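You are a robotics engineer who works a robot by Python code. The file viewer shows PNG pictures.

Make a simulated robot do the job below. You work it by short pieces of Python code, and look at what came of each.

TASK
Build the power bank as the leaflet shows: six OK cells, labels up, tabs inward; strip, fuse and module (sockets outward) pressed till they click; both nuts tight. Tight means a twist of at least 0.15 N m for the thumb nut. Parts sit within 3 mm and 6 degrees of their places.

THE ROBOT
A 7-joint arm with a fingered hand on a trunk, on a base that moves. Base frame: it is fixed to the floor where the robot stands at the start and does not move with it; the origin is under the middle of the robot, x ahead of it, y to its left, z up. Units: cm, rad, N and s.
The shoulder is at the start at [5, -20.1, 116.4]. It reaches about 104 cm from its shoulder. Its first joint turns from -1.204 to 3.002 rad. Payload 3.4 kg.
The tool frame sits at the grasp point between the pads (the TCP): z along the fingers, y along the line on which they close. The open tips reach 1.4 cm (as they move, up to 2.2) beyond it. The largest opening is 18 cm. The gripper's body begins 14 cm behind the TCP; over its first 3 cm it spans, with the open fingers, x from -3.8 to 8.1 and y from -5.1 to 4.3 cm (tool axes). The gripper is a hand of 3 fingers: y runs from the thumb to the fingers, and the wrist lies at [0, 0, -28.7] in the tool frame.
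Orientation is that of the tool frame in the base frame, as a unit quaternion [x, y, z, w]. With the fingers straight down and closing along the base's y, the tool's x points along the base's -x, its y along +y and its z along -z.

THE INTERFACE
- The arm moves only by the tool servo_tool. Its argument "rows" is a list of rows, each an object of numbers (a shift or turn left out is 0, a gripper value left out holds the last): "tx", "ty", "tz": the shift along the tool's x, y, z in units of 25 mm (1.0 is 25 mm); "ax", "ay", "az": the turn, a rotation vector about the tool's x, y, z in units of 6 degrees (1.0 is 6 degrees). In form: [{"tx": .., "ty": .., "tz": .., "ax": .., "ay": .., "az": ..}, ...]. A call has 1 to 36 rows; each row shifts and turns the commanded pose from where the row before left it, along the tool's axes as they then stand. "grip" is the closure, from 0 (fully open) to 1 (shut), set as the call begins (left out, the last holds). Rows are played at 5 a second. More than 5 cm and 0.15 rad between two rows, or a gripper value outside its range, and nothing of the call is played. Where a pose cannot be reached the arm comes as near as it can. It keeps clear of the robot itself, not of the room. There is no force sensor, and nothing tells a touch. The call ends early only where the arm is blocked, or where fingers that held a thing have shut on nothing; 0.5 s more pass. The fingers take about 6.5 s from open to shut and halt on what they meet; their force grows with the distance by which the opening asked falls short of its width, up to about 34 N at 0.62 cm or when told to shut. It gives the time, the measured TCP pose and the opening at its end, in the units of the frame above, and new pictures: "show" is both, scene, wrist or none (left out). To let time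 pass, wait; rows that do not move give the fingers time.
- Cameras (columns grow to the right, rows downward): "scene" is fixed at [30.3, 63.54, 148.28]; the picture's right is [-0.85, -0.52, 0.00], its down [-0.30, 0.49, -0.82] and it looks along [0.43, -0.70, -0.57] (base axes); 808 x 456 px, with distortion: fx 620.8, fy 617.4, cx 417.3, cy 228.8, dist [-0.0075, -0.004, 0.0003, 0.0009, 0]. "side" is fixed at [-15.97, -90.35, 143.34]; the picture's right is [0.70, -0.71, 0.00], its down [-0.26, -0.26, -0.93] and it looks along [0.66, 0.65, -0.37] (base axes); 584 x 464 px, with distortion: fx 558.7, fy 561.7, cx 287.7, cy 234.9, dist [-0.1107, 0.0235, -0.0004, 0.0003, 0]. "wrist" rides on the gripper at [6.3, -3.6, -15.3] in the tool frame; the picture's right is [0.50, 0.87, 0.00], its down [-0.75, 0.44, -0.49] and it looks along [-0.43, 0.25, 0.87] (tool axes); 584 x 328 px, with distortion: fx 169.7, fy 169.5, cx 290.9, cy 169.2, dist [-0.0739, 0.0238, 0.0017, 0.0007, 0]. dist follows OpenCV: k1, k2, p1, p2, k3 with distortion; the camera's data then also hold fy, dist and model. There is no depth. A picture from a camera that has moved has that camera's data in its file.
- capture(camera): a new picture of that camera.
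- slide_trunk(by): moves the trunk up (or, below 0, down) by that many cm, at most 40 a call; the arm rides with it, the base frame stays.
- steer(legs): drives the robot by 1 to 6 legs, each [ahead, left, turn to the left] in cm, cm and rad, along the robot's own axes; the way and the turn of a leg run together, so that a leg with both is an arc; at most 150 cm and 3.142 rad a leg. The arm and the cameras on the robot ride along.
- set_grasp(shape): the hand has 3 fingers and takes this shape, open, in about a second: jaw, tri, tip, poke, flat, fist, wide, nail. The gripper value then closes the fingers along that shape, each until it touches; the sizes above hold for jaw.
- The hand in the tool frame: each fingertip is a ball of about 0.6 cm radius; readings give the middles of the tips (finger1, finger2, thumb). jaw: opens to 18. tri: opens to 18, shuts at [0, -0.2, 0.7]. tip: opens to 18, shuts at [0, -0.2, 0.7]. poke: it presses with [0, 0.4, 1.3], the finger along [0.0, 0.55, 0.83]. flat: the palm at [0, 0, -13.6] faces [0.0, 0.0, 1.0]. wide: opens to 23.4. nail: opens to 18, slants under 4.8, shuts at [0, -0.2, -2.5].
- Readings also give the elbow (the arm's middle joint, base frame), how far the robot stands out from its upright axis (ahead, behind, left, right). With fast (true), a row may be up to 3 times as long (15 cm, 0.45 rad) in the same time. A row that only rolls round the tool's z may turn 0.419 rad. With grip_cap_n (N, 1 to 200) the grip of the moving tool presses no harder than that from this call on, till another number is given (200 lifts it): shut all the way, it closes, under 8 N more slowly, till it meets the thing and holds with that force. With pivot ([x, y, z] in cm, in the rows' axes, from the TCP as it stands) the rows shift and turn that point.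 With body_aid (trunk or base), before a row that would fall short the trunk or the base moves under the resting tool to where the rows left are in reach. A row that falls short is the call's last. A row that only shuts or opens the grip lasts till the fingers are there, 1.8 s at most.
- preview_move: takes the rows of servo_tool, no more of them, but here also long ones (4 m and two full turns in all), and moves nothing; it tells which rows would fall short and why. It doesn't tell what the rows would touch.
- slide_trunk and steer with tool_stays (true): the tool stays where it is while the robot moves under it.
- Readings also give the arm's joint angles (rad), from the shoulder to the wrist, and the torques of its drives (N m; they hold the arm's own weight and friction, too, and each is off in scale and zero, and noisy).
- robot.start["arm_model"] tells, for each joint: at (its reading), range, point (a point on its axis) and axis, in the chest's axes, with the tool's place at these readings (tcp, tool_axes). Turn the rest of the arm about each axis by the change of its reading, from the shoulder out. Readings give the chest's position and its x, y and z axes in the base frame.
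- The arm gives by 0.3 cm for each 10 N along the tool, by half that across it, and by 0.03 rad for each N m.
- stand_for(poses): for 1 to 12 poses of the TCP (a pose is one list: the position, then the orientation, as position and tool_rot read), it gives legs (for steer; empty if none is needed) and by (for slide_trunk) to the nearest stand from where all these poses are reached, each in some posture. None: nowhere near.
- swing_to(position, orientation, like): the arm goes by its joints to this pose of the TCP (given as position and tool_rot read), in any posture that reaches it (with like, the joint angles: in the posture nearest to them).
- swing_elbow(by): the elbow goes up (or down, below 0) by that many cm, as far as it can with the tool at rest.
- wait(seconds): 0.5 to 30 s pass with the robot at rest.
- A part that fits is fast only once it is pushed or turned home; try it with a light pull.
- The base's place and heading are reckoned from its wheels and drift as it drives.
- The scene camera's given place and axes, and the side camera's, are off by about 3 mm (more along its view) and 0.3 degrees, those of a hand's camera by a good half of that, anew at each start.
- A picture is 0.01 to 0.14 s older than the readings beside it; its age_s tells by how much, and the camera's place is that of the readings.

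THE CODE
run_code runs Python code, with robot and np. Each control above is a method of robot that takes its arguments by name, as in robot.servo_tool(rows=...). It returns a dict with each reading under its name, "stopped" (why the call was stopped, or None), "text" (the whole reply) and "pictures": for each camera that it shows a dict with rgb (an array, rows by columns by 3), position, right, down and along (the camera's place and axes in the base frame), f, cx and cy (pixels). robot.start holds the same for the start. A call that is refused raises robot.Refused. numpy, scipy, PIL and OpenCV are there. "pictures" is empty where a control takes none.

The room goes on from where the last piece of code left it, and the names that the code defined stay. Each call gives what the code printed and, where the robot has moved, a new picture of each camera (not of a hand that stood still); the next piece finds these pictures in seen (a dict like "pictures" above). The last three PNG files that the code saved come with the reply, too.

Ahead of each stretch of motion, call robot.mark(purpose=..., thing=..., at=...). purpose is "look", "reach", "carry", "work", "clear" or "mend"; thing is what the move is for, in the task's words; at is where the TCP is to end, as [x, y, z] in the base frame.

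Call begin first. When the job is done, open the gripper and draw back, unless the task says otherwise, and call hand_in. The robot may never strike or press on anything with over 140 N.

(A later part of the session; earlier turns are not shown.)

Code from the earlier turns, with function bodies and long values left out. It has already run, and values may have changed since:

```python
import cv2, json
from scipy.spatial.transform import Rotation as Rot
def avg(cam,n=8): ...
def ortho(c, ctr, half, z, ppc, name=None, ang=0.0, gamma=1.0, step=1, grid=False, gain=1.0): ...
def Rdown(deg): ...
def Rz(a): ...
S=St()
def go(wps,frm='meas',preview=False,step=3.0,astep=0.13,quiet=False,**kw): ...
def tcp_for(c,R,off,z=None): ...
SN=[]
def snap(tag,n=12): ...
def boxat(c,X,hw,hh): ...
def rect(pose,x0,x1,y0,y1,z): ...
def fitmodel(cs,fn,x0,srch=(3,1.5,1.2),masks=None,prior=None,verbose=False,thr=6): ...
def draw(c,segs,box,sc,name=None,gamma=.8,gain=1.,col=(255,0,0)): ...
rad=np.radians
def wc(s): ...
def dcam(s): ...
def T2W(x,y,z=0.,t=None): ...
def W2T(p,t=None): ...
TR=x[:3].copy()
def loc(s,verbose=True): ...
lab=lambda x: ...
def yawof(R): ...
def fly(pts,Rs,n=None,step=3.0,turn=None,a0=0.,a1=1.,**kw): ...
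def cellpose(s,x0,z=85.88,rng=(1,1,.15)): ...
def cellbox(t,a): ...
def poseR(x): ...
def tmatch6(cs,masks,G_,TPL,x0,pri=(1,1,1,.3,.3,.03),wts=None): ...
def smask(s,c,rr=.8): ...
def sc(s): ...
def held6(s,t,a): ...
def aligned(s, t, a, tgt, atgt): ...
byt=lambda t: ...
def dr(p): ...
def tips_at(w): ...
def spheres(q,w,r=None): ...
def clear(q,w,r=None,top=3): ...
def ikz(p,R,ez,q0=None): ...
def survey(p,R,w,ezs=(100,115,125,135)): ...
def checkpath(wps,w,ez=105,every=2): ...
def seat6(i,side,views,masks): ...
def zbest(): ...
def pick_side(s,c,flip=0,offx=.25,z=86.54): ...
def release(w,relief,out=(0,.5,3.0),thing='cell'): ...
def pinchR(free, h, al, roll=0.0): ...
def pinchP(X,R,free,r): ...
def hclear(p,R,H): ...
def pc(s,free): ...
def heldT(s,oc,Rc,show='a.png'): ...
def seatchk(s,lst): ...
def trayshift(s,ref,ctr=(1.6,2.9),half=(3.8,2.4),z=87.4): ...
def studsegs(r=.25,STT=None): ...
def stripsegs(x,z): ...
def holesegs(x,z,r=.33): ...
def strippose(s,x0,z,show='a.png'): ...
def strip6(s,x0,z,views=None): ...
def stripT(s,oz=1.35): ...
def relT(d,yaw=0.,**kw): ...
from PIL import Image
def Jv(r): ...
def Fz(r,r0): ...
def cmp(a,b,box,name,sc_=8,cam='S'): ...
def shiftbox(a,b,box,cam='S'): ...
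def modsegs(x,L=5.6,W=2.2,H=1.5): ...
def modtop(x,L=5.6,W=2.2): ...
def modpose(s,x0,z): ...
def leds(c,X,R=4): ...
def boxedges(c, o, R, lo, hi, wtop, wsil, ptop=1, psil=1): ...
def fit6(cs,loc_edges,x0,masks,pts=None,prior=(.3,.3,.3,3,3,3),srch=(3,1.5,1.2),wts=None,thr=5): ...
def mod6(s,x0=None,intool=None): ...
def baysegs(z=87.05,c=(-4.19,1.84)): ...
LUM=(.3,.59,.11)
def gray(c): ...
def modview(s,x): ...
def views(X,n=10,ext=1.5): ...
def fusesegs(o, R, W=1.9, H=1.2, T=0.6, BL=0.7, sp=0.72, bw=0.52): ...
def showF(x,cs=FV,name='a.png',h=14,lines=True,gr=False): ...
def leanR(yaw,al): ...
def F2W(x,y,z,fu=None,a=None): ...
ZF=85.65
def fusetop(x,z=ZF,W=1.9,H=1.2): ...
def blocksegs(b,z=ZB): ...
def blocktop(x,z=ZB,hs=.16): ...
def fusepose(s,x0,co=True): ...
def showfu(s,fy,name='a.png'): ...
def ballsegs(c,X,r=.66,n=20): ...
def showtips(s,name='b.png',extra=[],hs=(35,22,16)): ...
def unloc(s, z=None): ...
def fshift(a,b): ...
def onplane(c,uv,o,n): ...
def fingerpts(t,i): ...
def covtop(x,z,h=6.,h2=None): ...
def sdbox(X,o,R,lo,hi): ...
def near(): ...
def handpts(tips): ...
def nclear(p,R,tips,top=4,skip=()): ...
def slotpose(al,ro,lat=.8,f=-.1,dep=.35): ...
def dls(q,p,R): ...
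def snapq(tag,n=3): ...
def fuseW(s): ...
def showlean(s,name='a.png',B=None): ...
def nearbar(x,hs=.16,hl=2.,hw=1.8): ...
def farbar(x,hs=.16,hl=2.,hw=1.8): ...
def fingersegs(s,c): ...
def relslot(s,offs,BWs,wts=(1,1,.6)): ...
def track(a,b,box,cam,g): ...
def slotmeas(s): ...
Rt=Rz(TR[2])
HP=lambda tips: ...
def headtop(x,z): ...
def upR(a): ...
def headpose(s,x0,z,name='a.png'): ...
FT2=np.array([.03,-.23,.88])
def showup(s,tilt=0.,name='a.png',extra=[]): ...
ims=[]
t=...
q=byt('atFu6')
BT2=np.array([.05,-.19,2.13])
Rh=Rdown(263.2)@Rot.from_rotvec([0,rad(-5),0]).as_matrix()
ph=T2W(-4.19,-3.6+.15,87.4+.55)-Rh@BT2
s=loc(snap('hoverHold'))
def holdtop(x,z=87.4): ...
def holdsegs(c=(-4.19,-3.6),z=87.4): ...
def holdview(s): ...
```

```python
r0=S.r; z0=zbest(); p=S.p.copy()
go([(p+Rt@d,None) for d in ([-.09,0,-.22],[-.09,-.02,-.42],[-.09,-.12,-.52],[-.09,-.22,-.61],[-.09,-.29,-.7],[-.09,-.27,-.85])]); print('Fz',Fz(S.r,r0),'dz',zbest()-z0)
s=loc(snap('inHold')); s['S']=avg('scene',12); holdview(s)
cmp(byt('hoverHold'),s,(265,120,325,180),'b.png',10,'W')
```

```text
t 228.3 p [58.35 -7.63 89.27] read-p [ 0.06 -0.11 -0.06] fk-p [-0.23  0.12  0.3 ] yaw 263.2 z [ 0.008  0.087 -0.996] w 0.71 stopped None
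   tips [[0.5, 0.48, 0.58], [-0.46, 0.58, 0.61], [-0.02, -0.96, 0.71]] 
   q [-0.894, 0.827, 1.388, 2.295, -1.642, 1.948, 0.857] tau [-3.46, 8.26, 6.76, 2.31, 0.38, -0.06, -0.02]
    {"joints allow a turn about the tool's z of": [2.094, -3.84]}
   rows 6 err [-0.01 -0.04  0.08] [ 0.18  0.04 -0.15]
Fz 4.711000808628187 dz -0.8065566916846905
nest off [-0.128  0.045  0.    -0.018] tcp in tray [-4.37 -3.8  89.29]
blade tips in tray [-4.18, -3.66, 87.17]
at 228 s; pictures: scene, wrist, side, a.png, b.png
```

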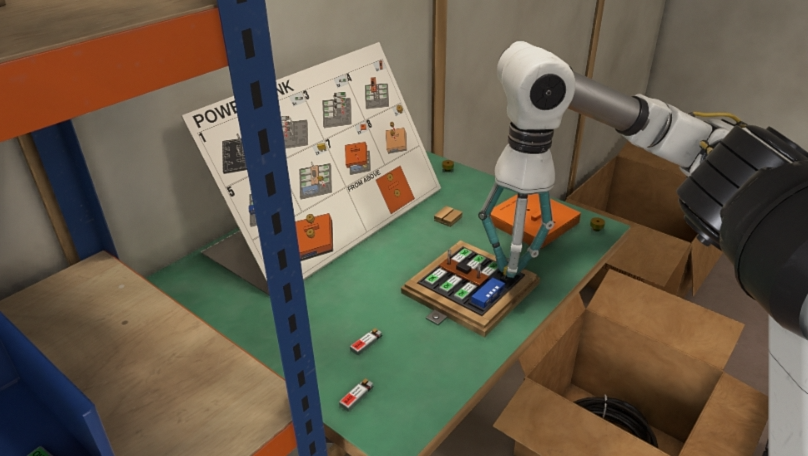

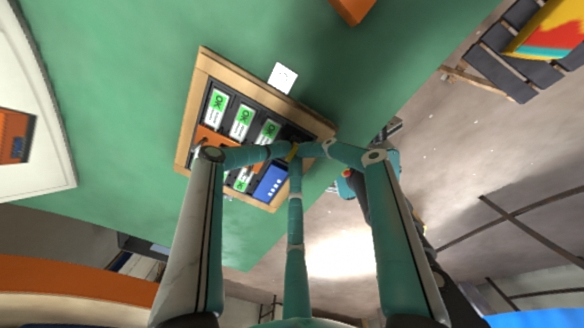

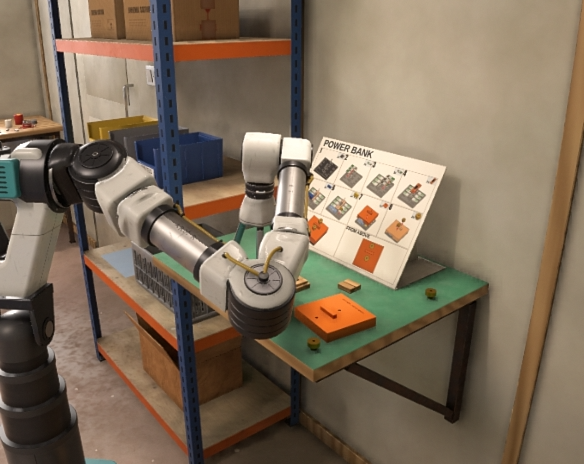

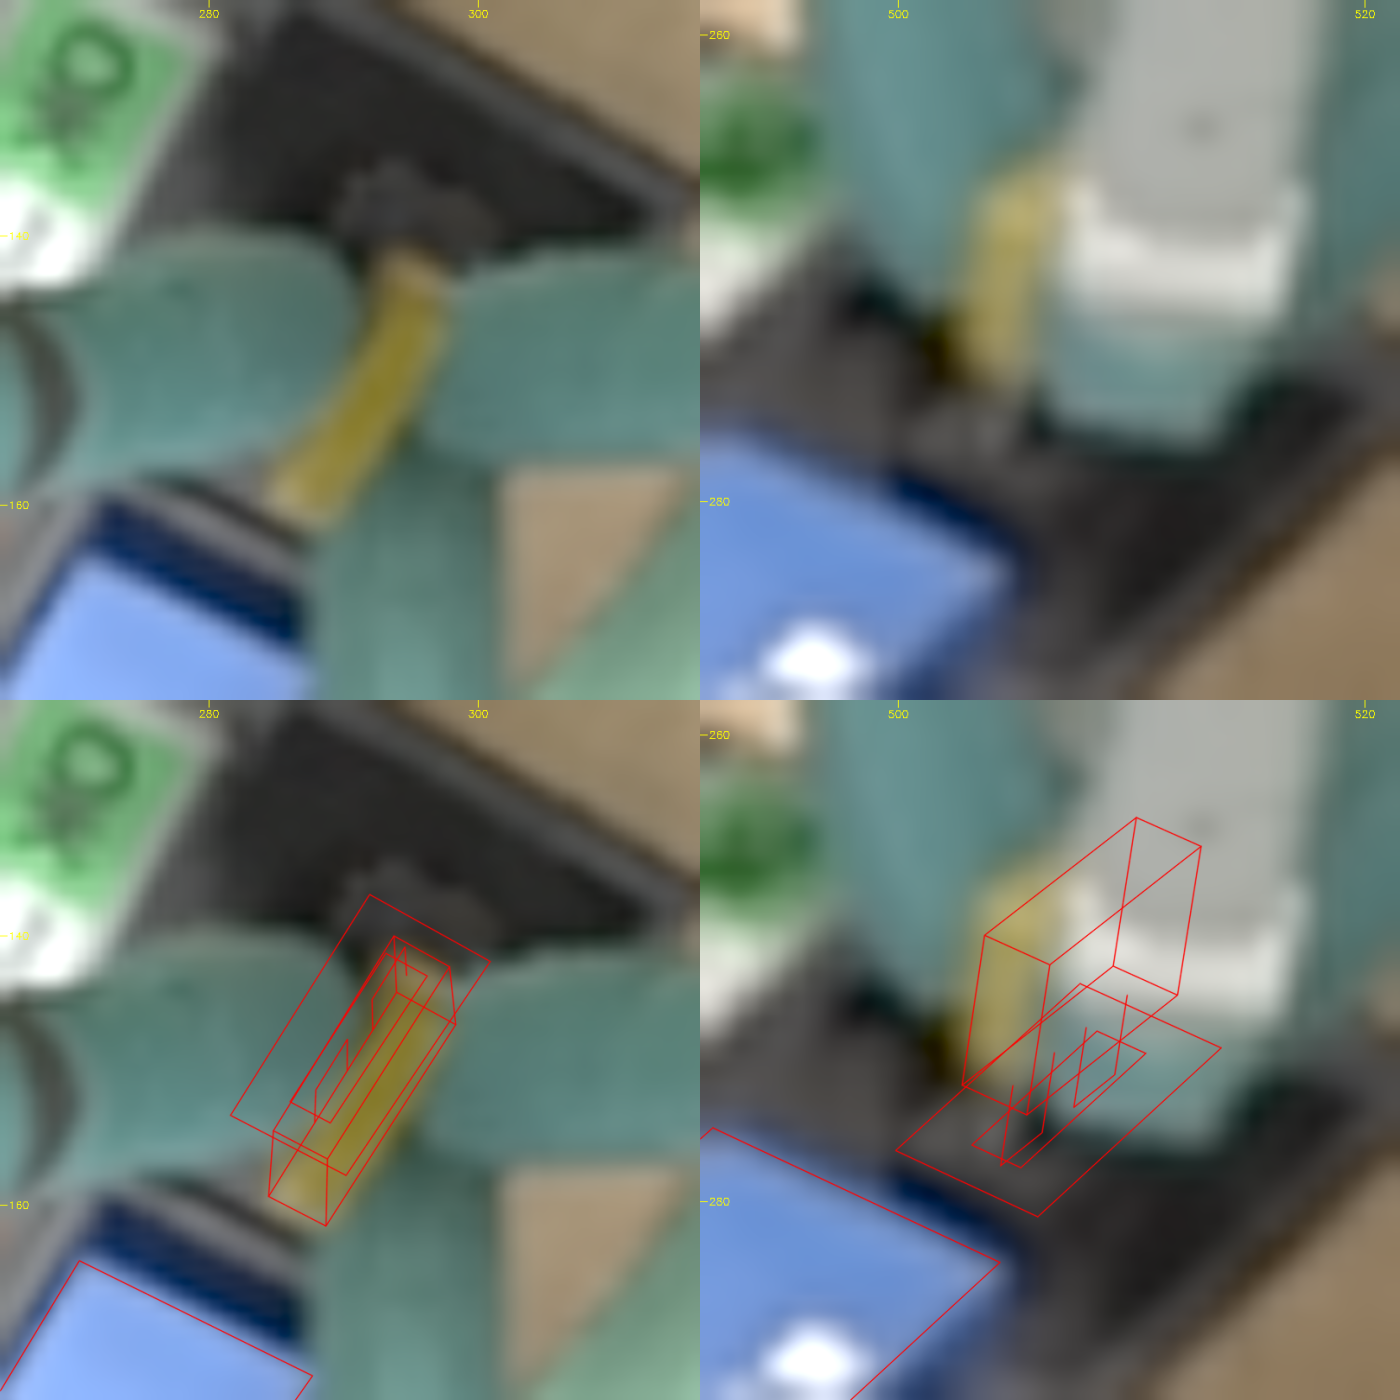

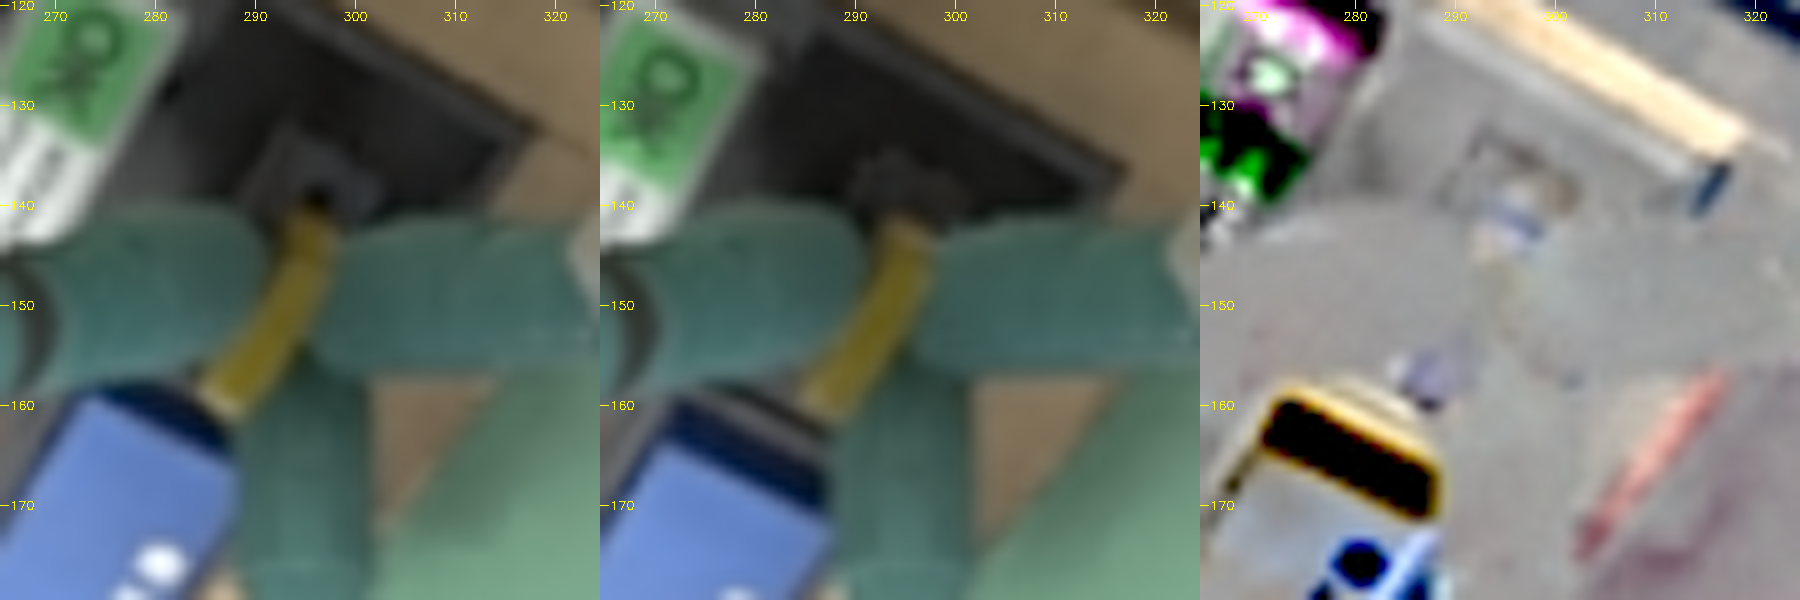

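```python
robot.mark(purpose='work',thing='fuse',at=[58.4,-7.45,88.8])
b=S.p+S.R@BT2; wps=[]
for u in (.25,.5,.75,1):
    R=S.R@Rot.from_rotvec([0,rad(5*min(1,u/.75)),0]).as_matrix(); wps.append((b+Rt@[0,.05*u,-.5*u]-R@BT2,R))
go(wps); print('Fz',Fz(S.r,r0),'dz',zbest()-z0)
s=loc(snap('inHold2')); s['S']=avg('scene',12); holdview(s)
cmp(byt('hoverHold'),s,(265,120,325,180),'b.png',10,'W')
```

```text
t 229.5 p [58.51 -7.56 88.75] read-p [ 0.03  0.1  -0.06] fk-p [-0.38  0.21  0.26] yaw 263.2 z [ 0.005 -0.002 -1.   ] w 0.67 stopped None
   tips [[0.5, 0.48, 0.58], [-0.46, 0.58, 0.61], [-0.02, -0.96, 0.71]] 
   q [-0.913, 0.895, 1.349, 2.321, -1.684, 1.965, 0.932] tau [-2.2, 8.33, 6.73, 1.94, 0.44, -0.1, 0.03]
    {"joints allow a turn about the tool's z of": [2.094, -3.84]}
   rows 4 err [ 0.13 -0.16 -0.02] [-0.1  -0.44 -0.02]
Fz 3.051759627063461 dz -1.3268585816585698
nest off [ 0.012 -0.021 -0.    -0.042] tcp in tray [-4.37 -3.66 88.8 ]
blade tips in tray [-4.17, -3.71, 86.67]
at 229 s; pictures: scene, wrist, side, a.png, b.png
```

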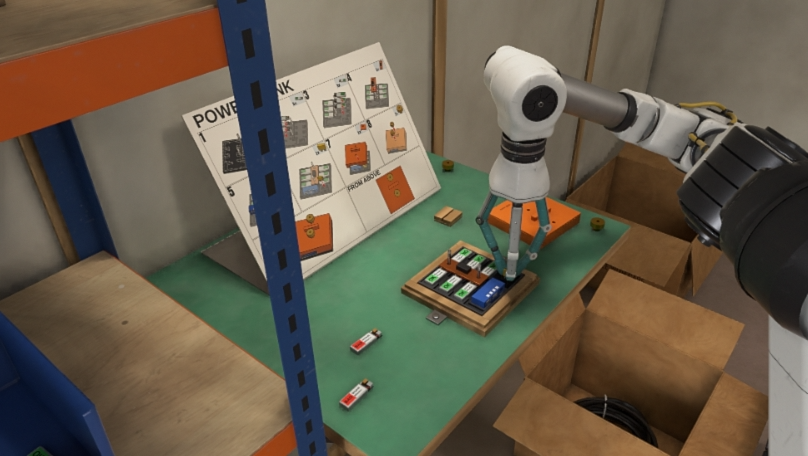

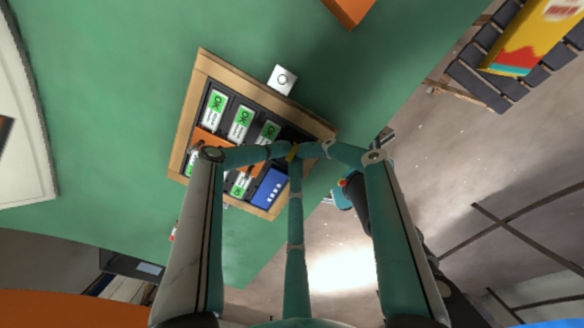

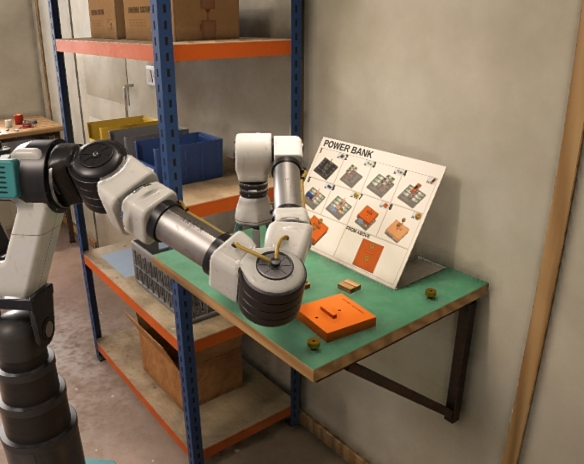

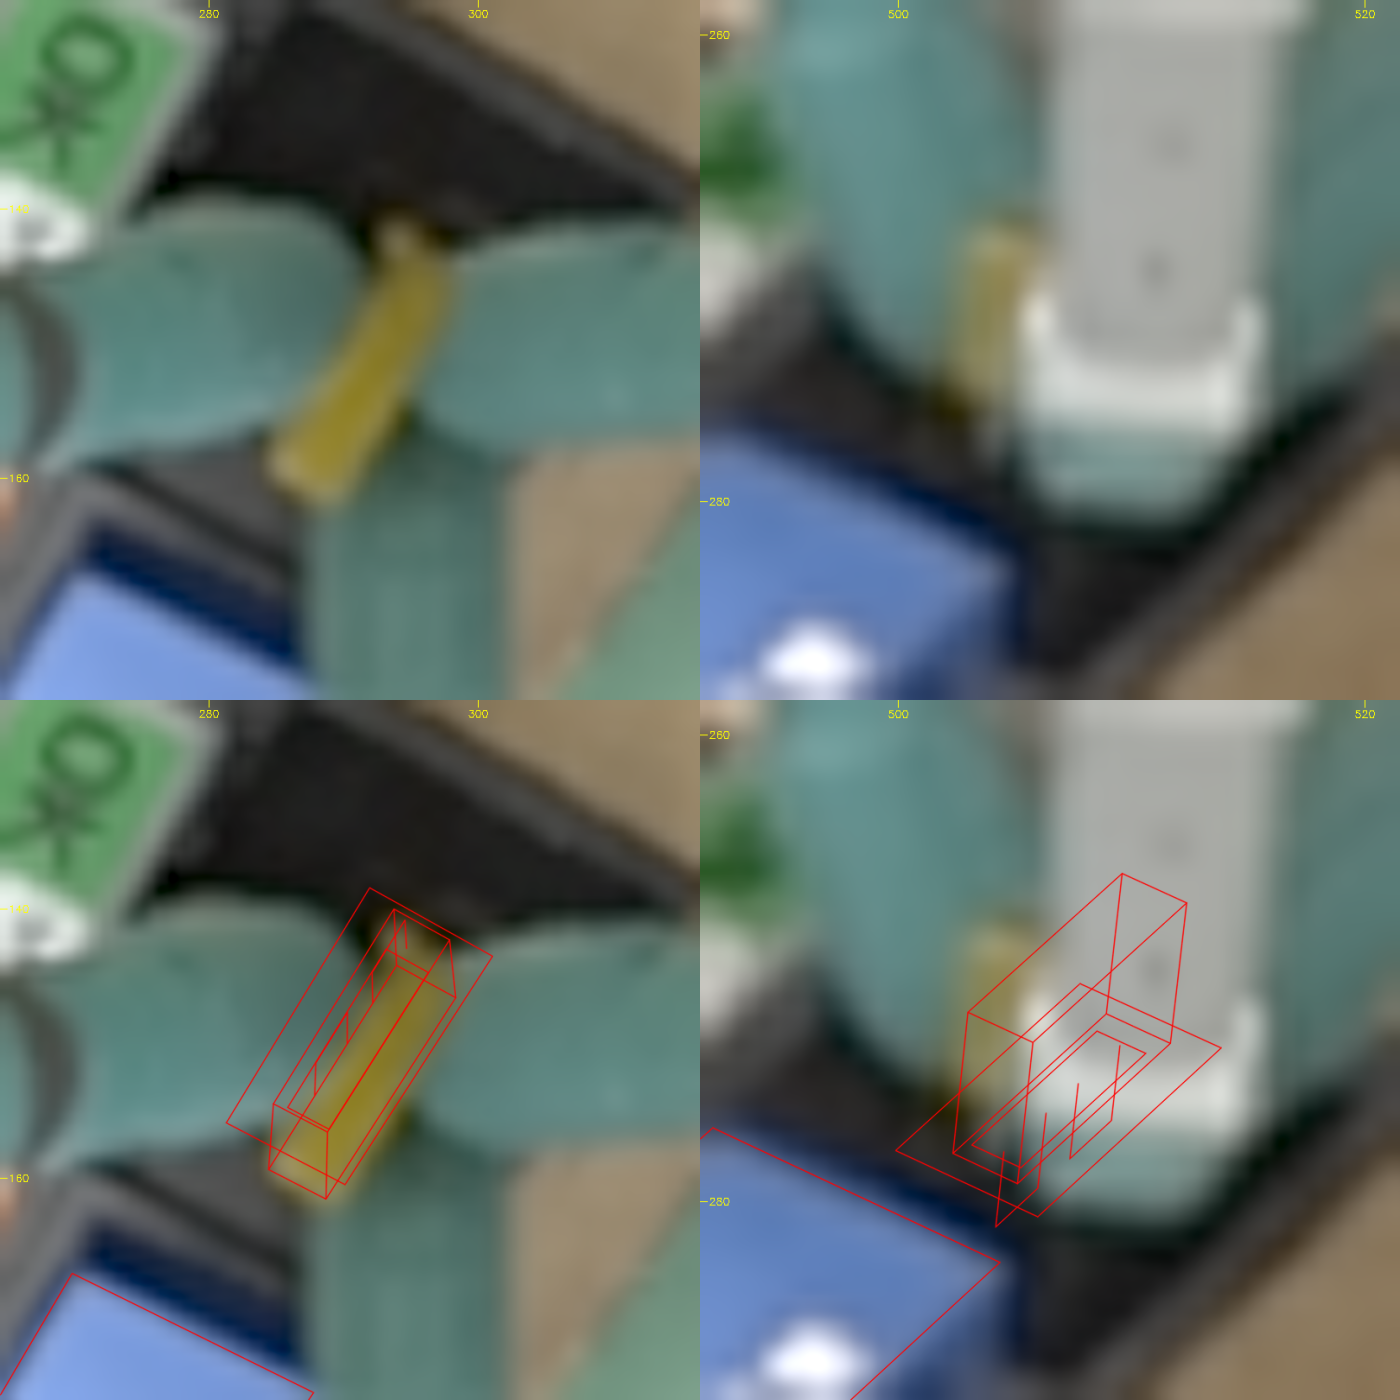

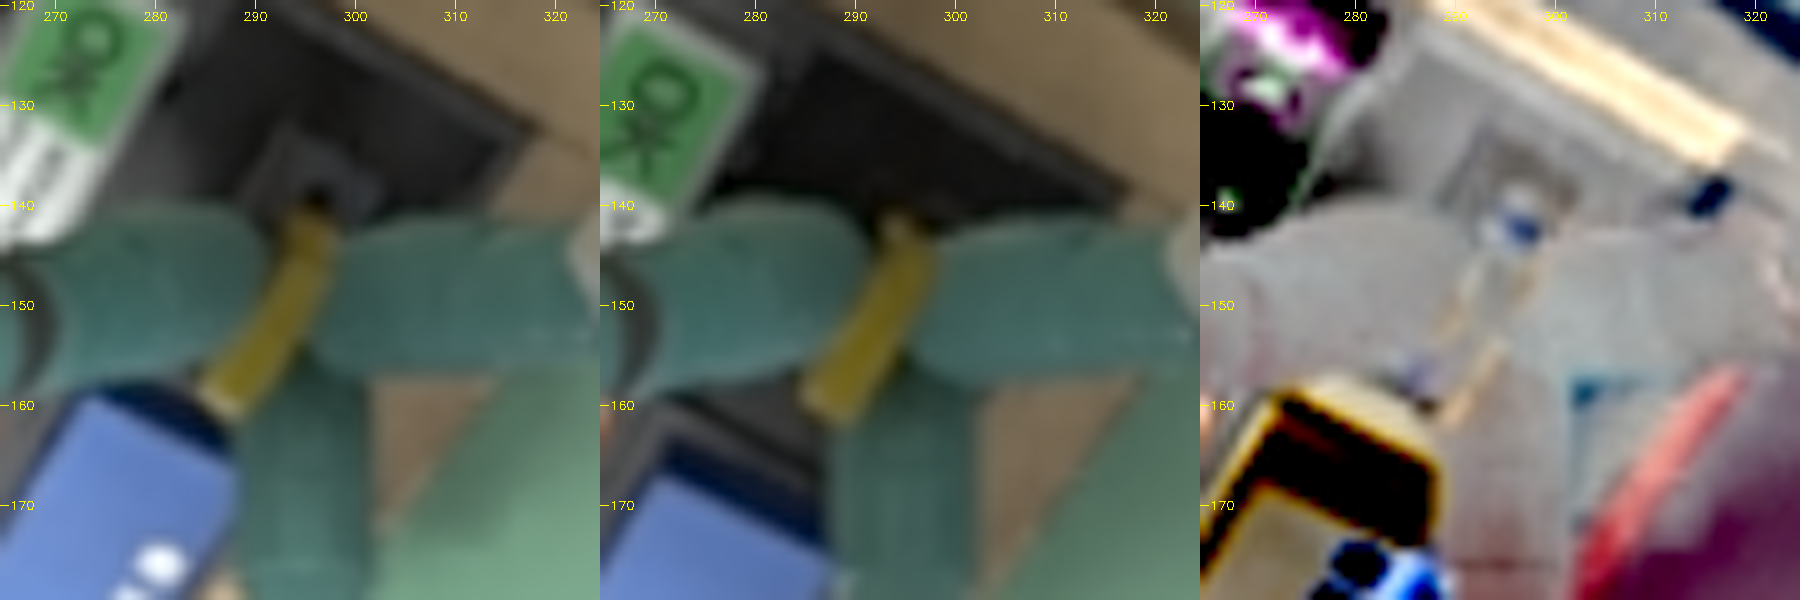

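```python
def fuseat(x,y,dep,roll,pitch):
    R=Rz(TR[2])@Rot.from_euler('xy',[rad(roll),rad(pitch)]).as_matrix()@upR(np.pi/2); tip=T2W(x,y,87.4-dep)
    return tip-R[:,1]*1.25,R
def fv(s,P,name):
    sg=[] if P is None else fusesegs(*fuseat(*P),T=.5,BL=.65)+holdsegs()
    def ych(c):
        d={k:v for k,v in c.items() if not k.startswith('g(')}; return d
    return np.hstack([draw(wc(s),sg,(278,134,308,166),20,gamma=.6,gain=1.5),draw(gray(wc(s)),sg,(278,134,308,166),20,gamma=.8,gain=2.6),draw(gray(sc(s)),sg,(497,264,513,284),32,gamma=.7,gain=1.8)])
Image.fromarray(np.vstack([fv(s,None,0),fv(s,(-4.19,-3.6,.3,7,4),0)])).save('a.png')
q=byt('inHold'); Image.fromarray(np.vstack([fv(q,None,0),fv(q,(-4.19,-3.6,.12,7,0),0)])).save('b.png')
q=byt('hoverHold'); Image.fromarray(np.vstack([fv(q,None,0),fv(q,(-4.11,-3.43,-.56,5,0),0)])).save('c.png')
```

```text
at 229 s; pictures: a.png, b.png, c.png
```

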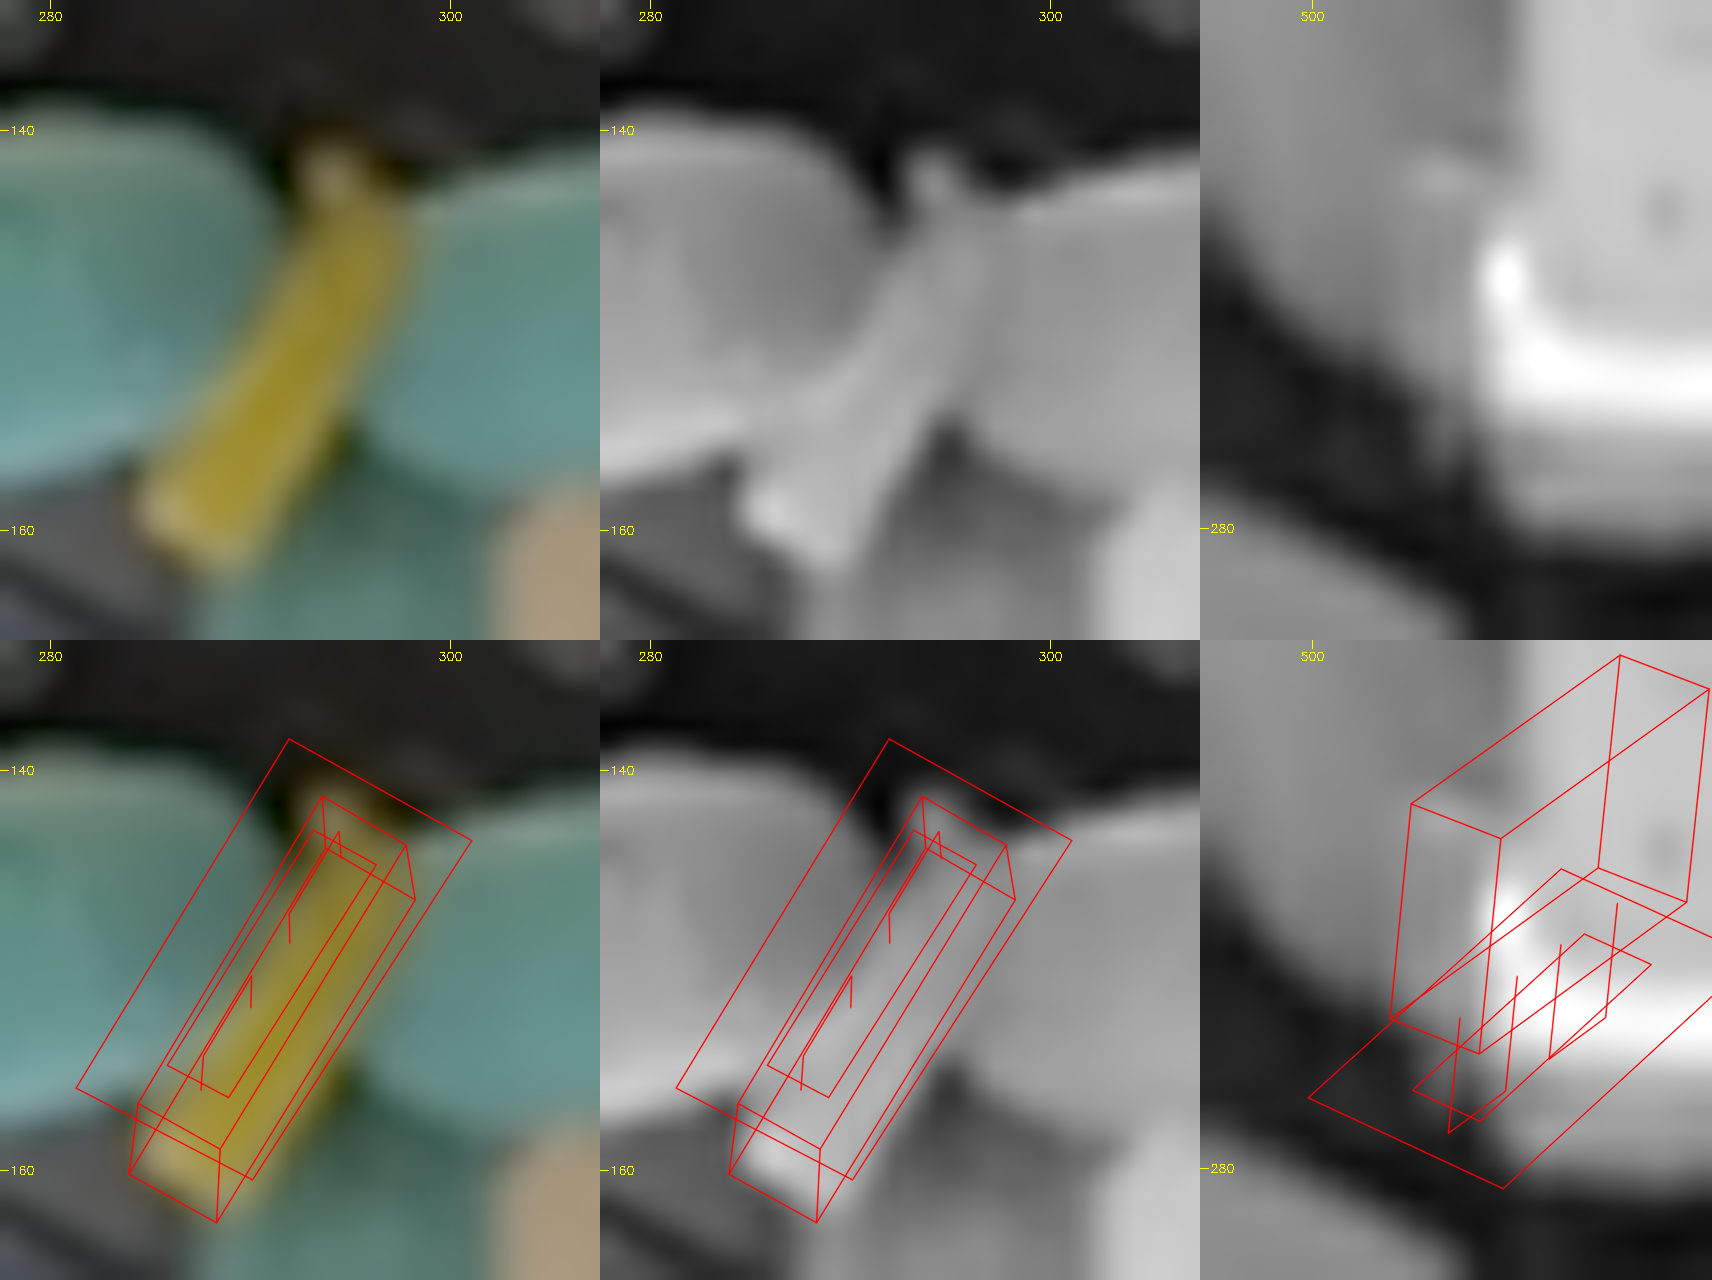

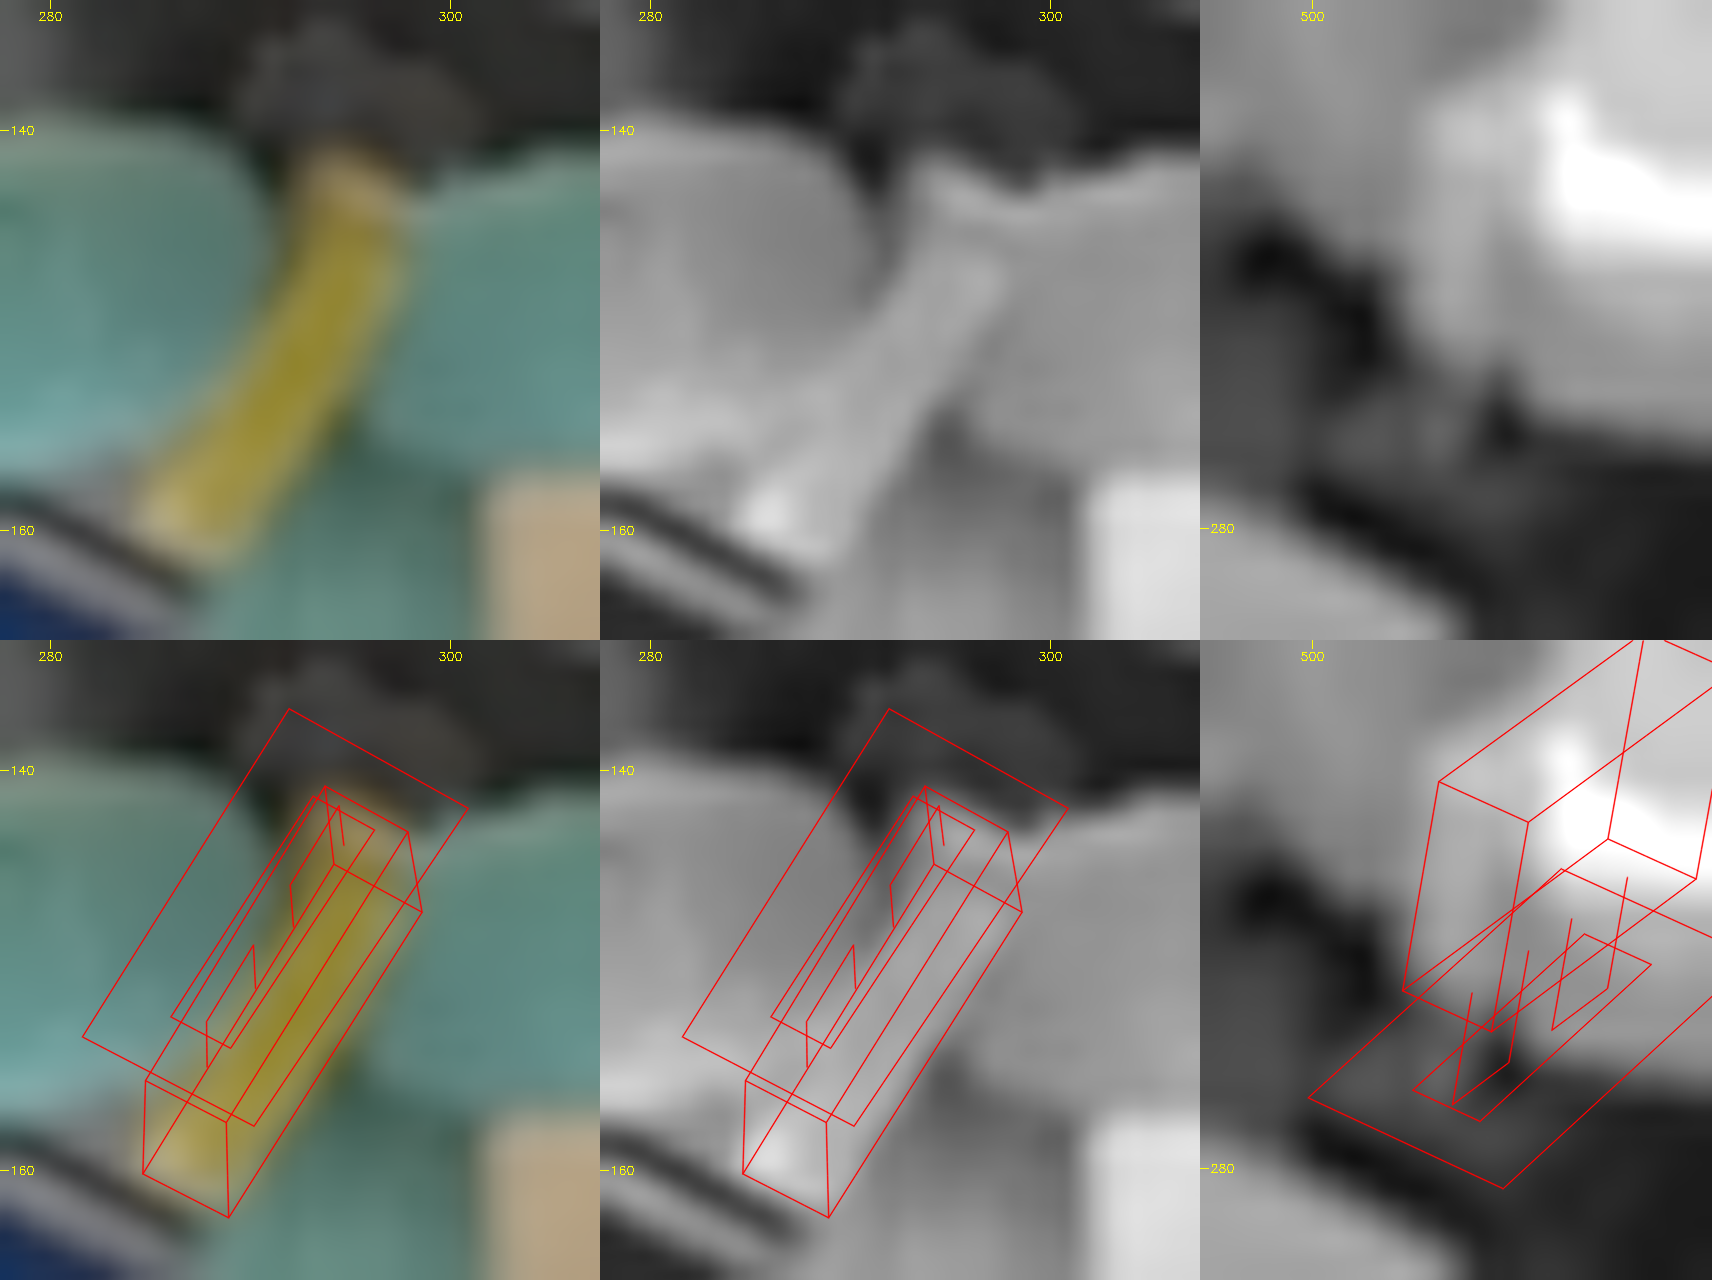

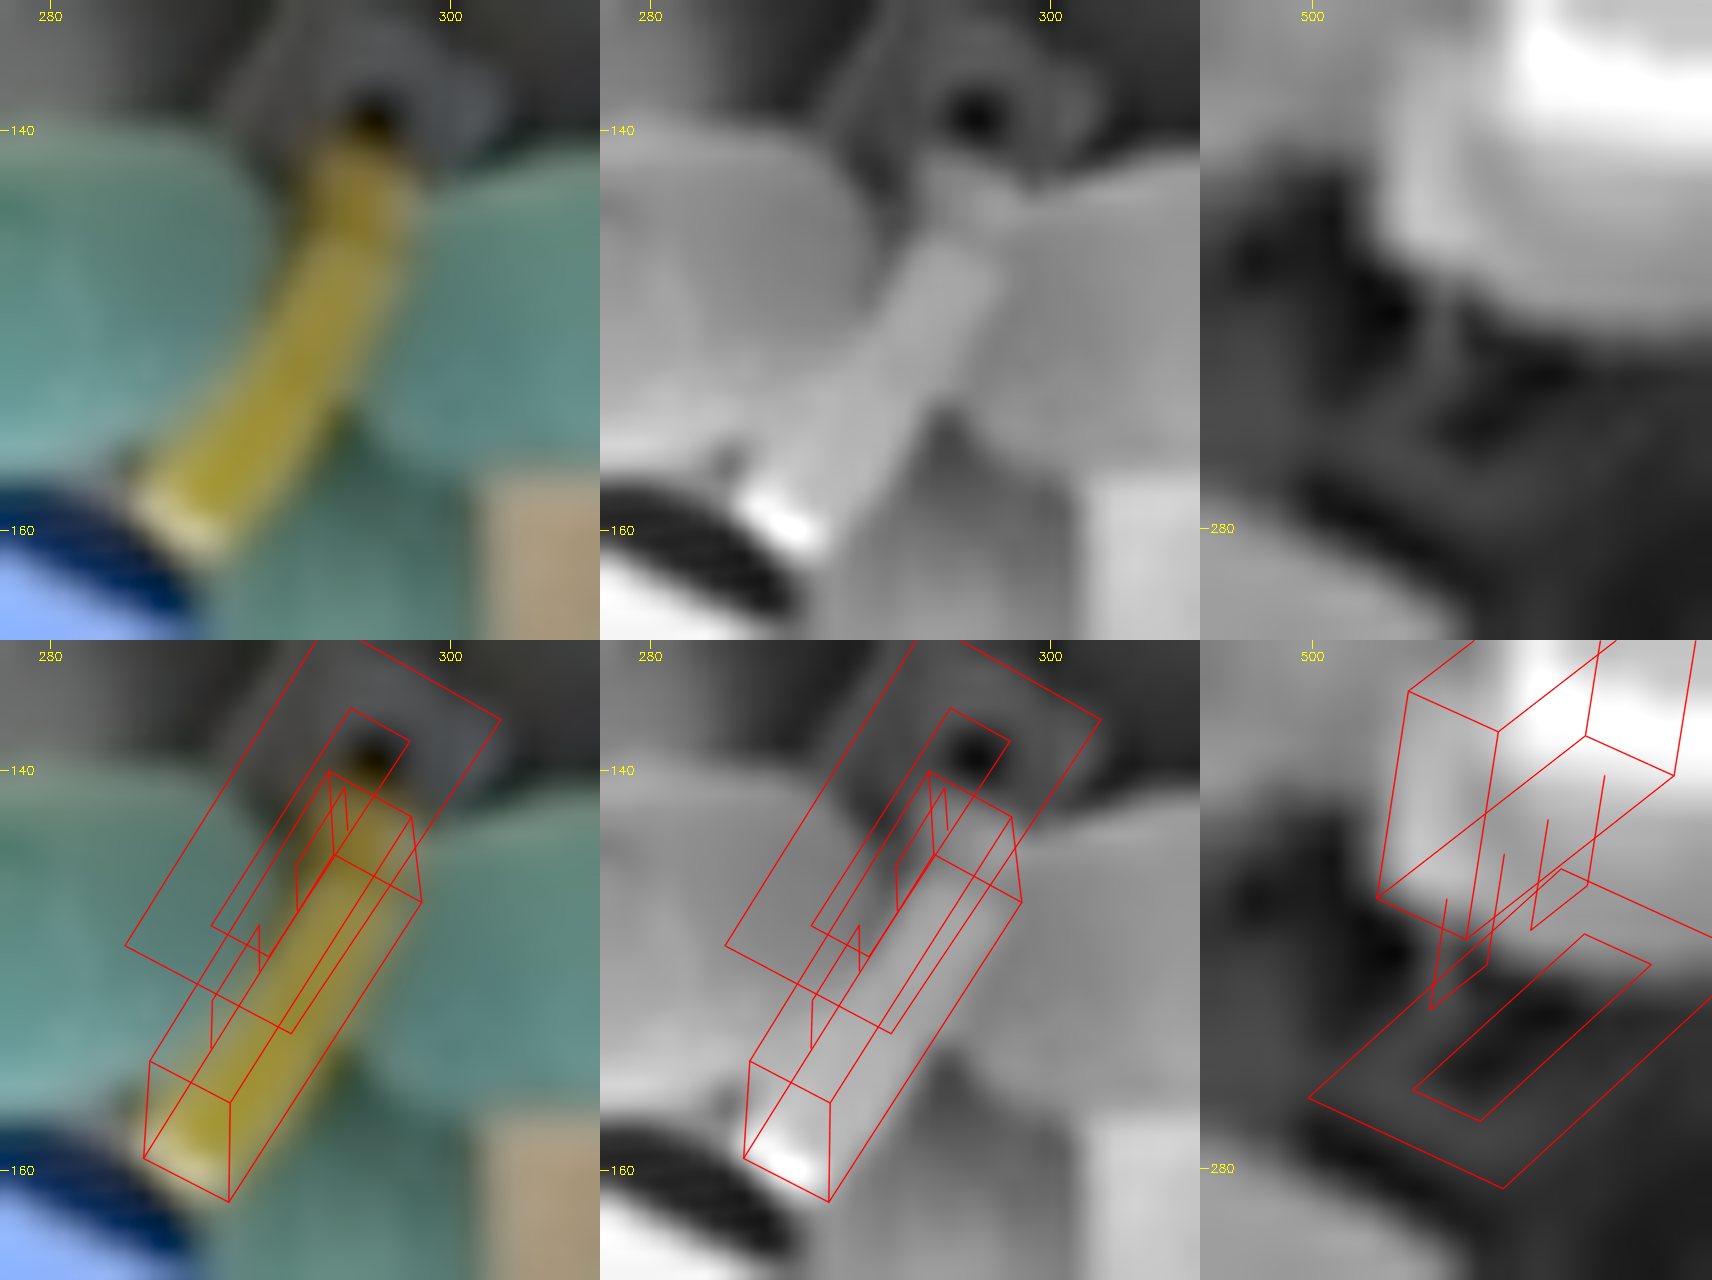

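```python
import inspect
print(S.p,W2T(S.p) if True else None)
print(S.r['text'])
```

```text
[58.50780593 -7.5607314  88.75396353] [-4.35519336 -3.67967311 88.75396353]
time_s: 229.5
position: [58.54, -7.46, 88.69]
tool_rot: [-0.664, 0.747, -0.001, 0.0]
grip_width: 0.67
shape: jaw
fingertips: [[0.5, 0.48, 0.58], [-0.46, 0.58, 0.61], [-0.02, -0.96, 0.71]]
joint angles: [-0.913, 0.895, 1.349, 2.321, -1.684, 1.965, 0.932]
joint torques: [-2.2, 8.33, 6.73, 1.94, 0.44, -0.1, 0.03]
elbow: [38.07, -33.59, 104.66]
joints allow a turn about the tool's z of: [2.094, -3.84]
trunk travel left (down, up): [-27.3, 27.0]
robot x, y, heading: [13.3, 14.22, 0.725]
stands out: [28.7, 28.1, 24.7, 60.5]
chest position: [15.76, 15.7, 116.65]
chest axes: [[0.7434, 0.6616, -0.0984], [-0.6644, 0.7474, 0.0056], [0.0772, 0.0612, 0.9951]]
at 229 s; pictures: none, as the robot has not moved
```

```python
s=snap('ctxA',16)
im=fv(s,(-4.19,-3.6,0.3,7,4),0); im0=fv(s,None,0)
Image.fromarray(np.vstack([im0,im])).save('a.png')
Image.fromarray(cv2.resize(np.clip(s['W']['rgb'],0,255).astype(np.uint8),None,fx=3,fy=3,interpolation=cv2.INTER_CUBIC)).save('b.png')
Image.fromarray(cv2.resize(np.clip(s['S']['rgb'],0,255).astype(np.uint8),None,fx=2,fy=2,interpolation=cv2.INTER_CUBIC)).save('c.png')
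print([x['tag'] for x in SN][-25:])
```

```text
['relFu', 'atFu4', 'gripFu2', 'liftFu2', 'nailHover', 'nailAt', 'nailAt2', 'nailAt3', 'nailGrip', 'nailLift', 'leanHover', 'slotMouth', 'slotIn', 'slotLever', 'slotLever2', 'slotRel', 'hoverFu2', 'atFu5', 'atFu6', 'gripFu3', 'liftFu3', 'hoverHold', 'inHold', 'inHold2', 'ctxA']
at 229 s; pictures: a.png, b.png, c.png
```

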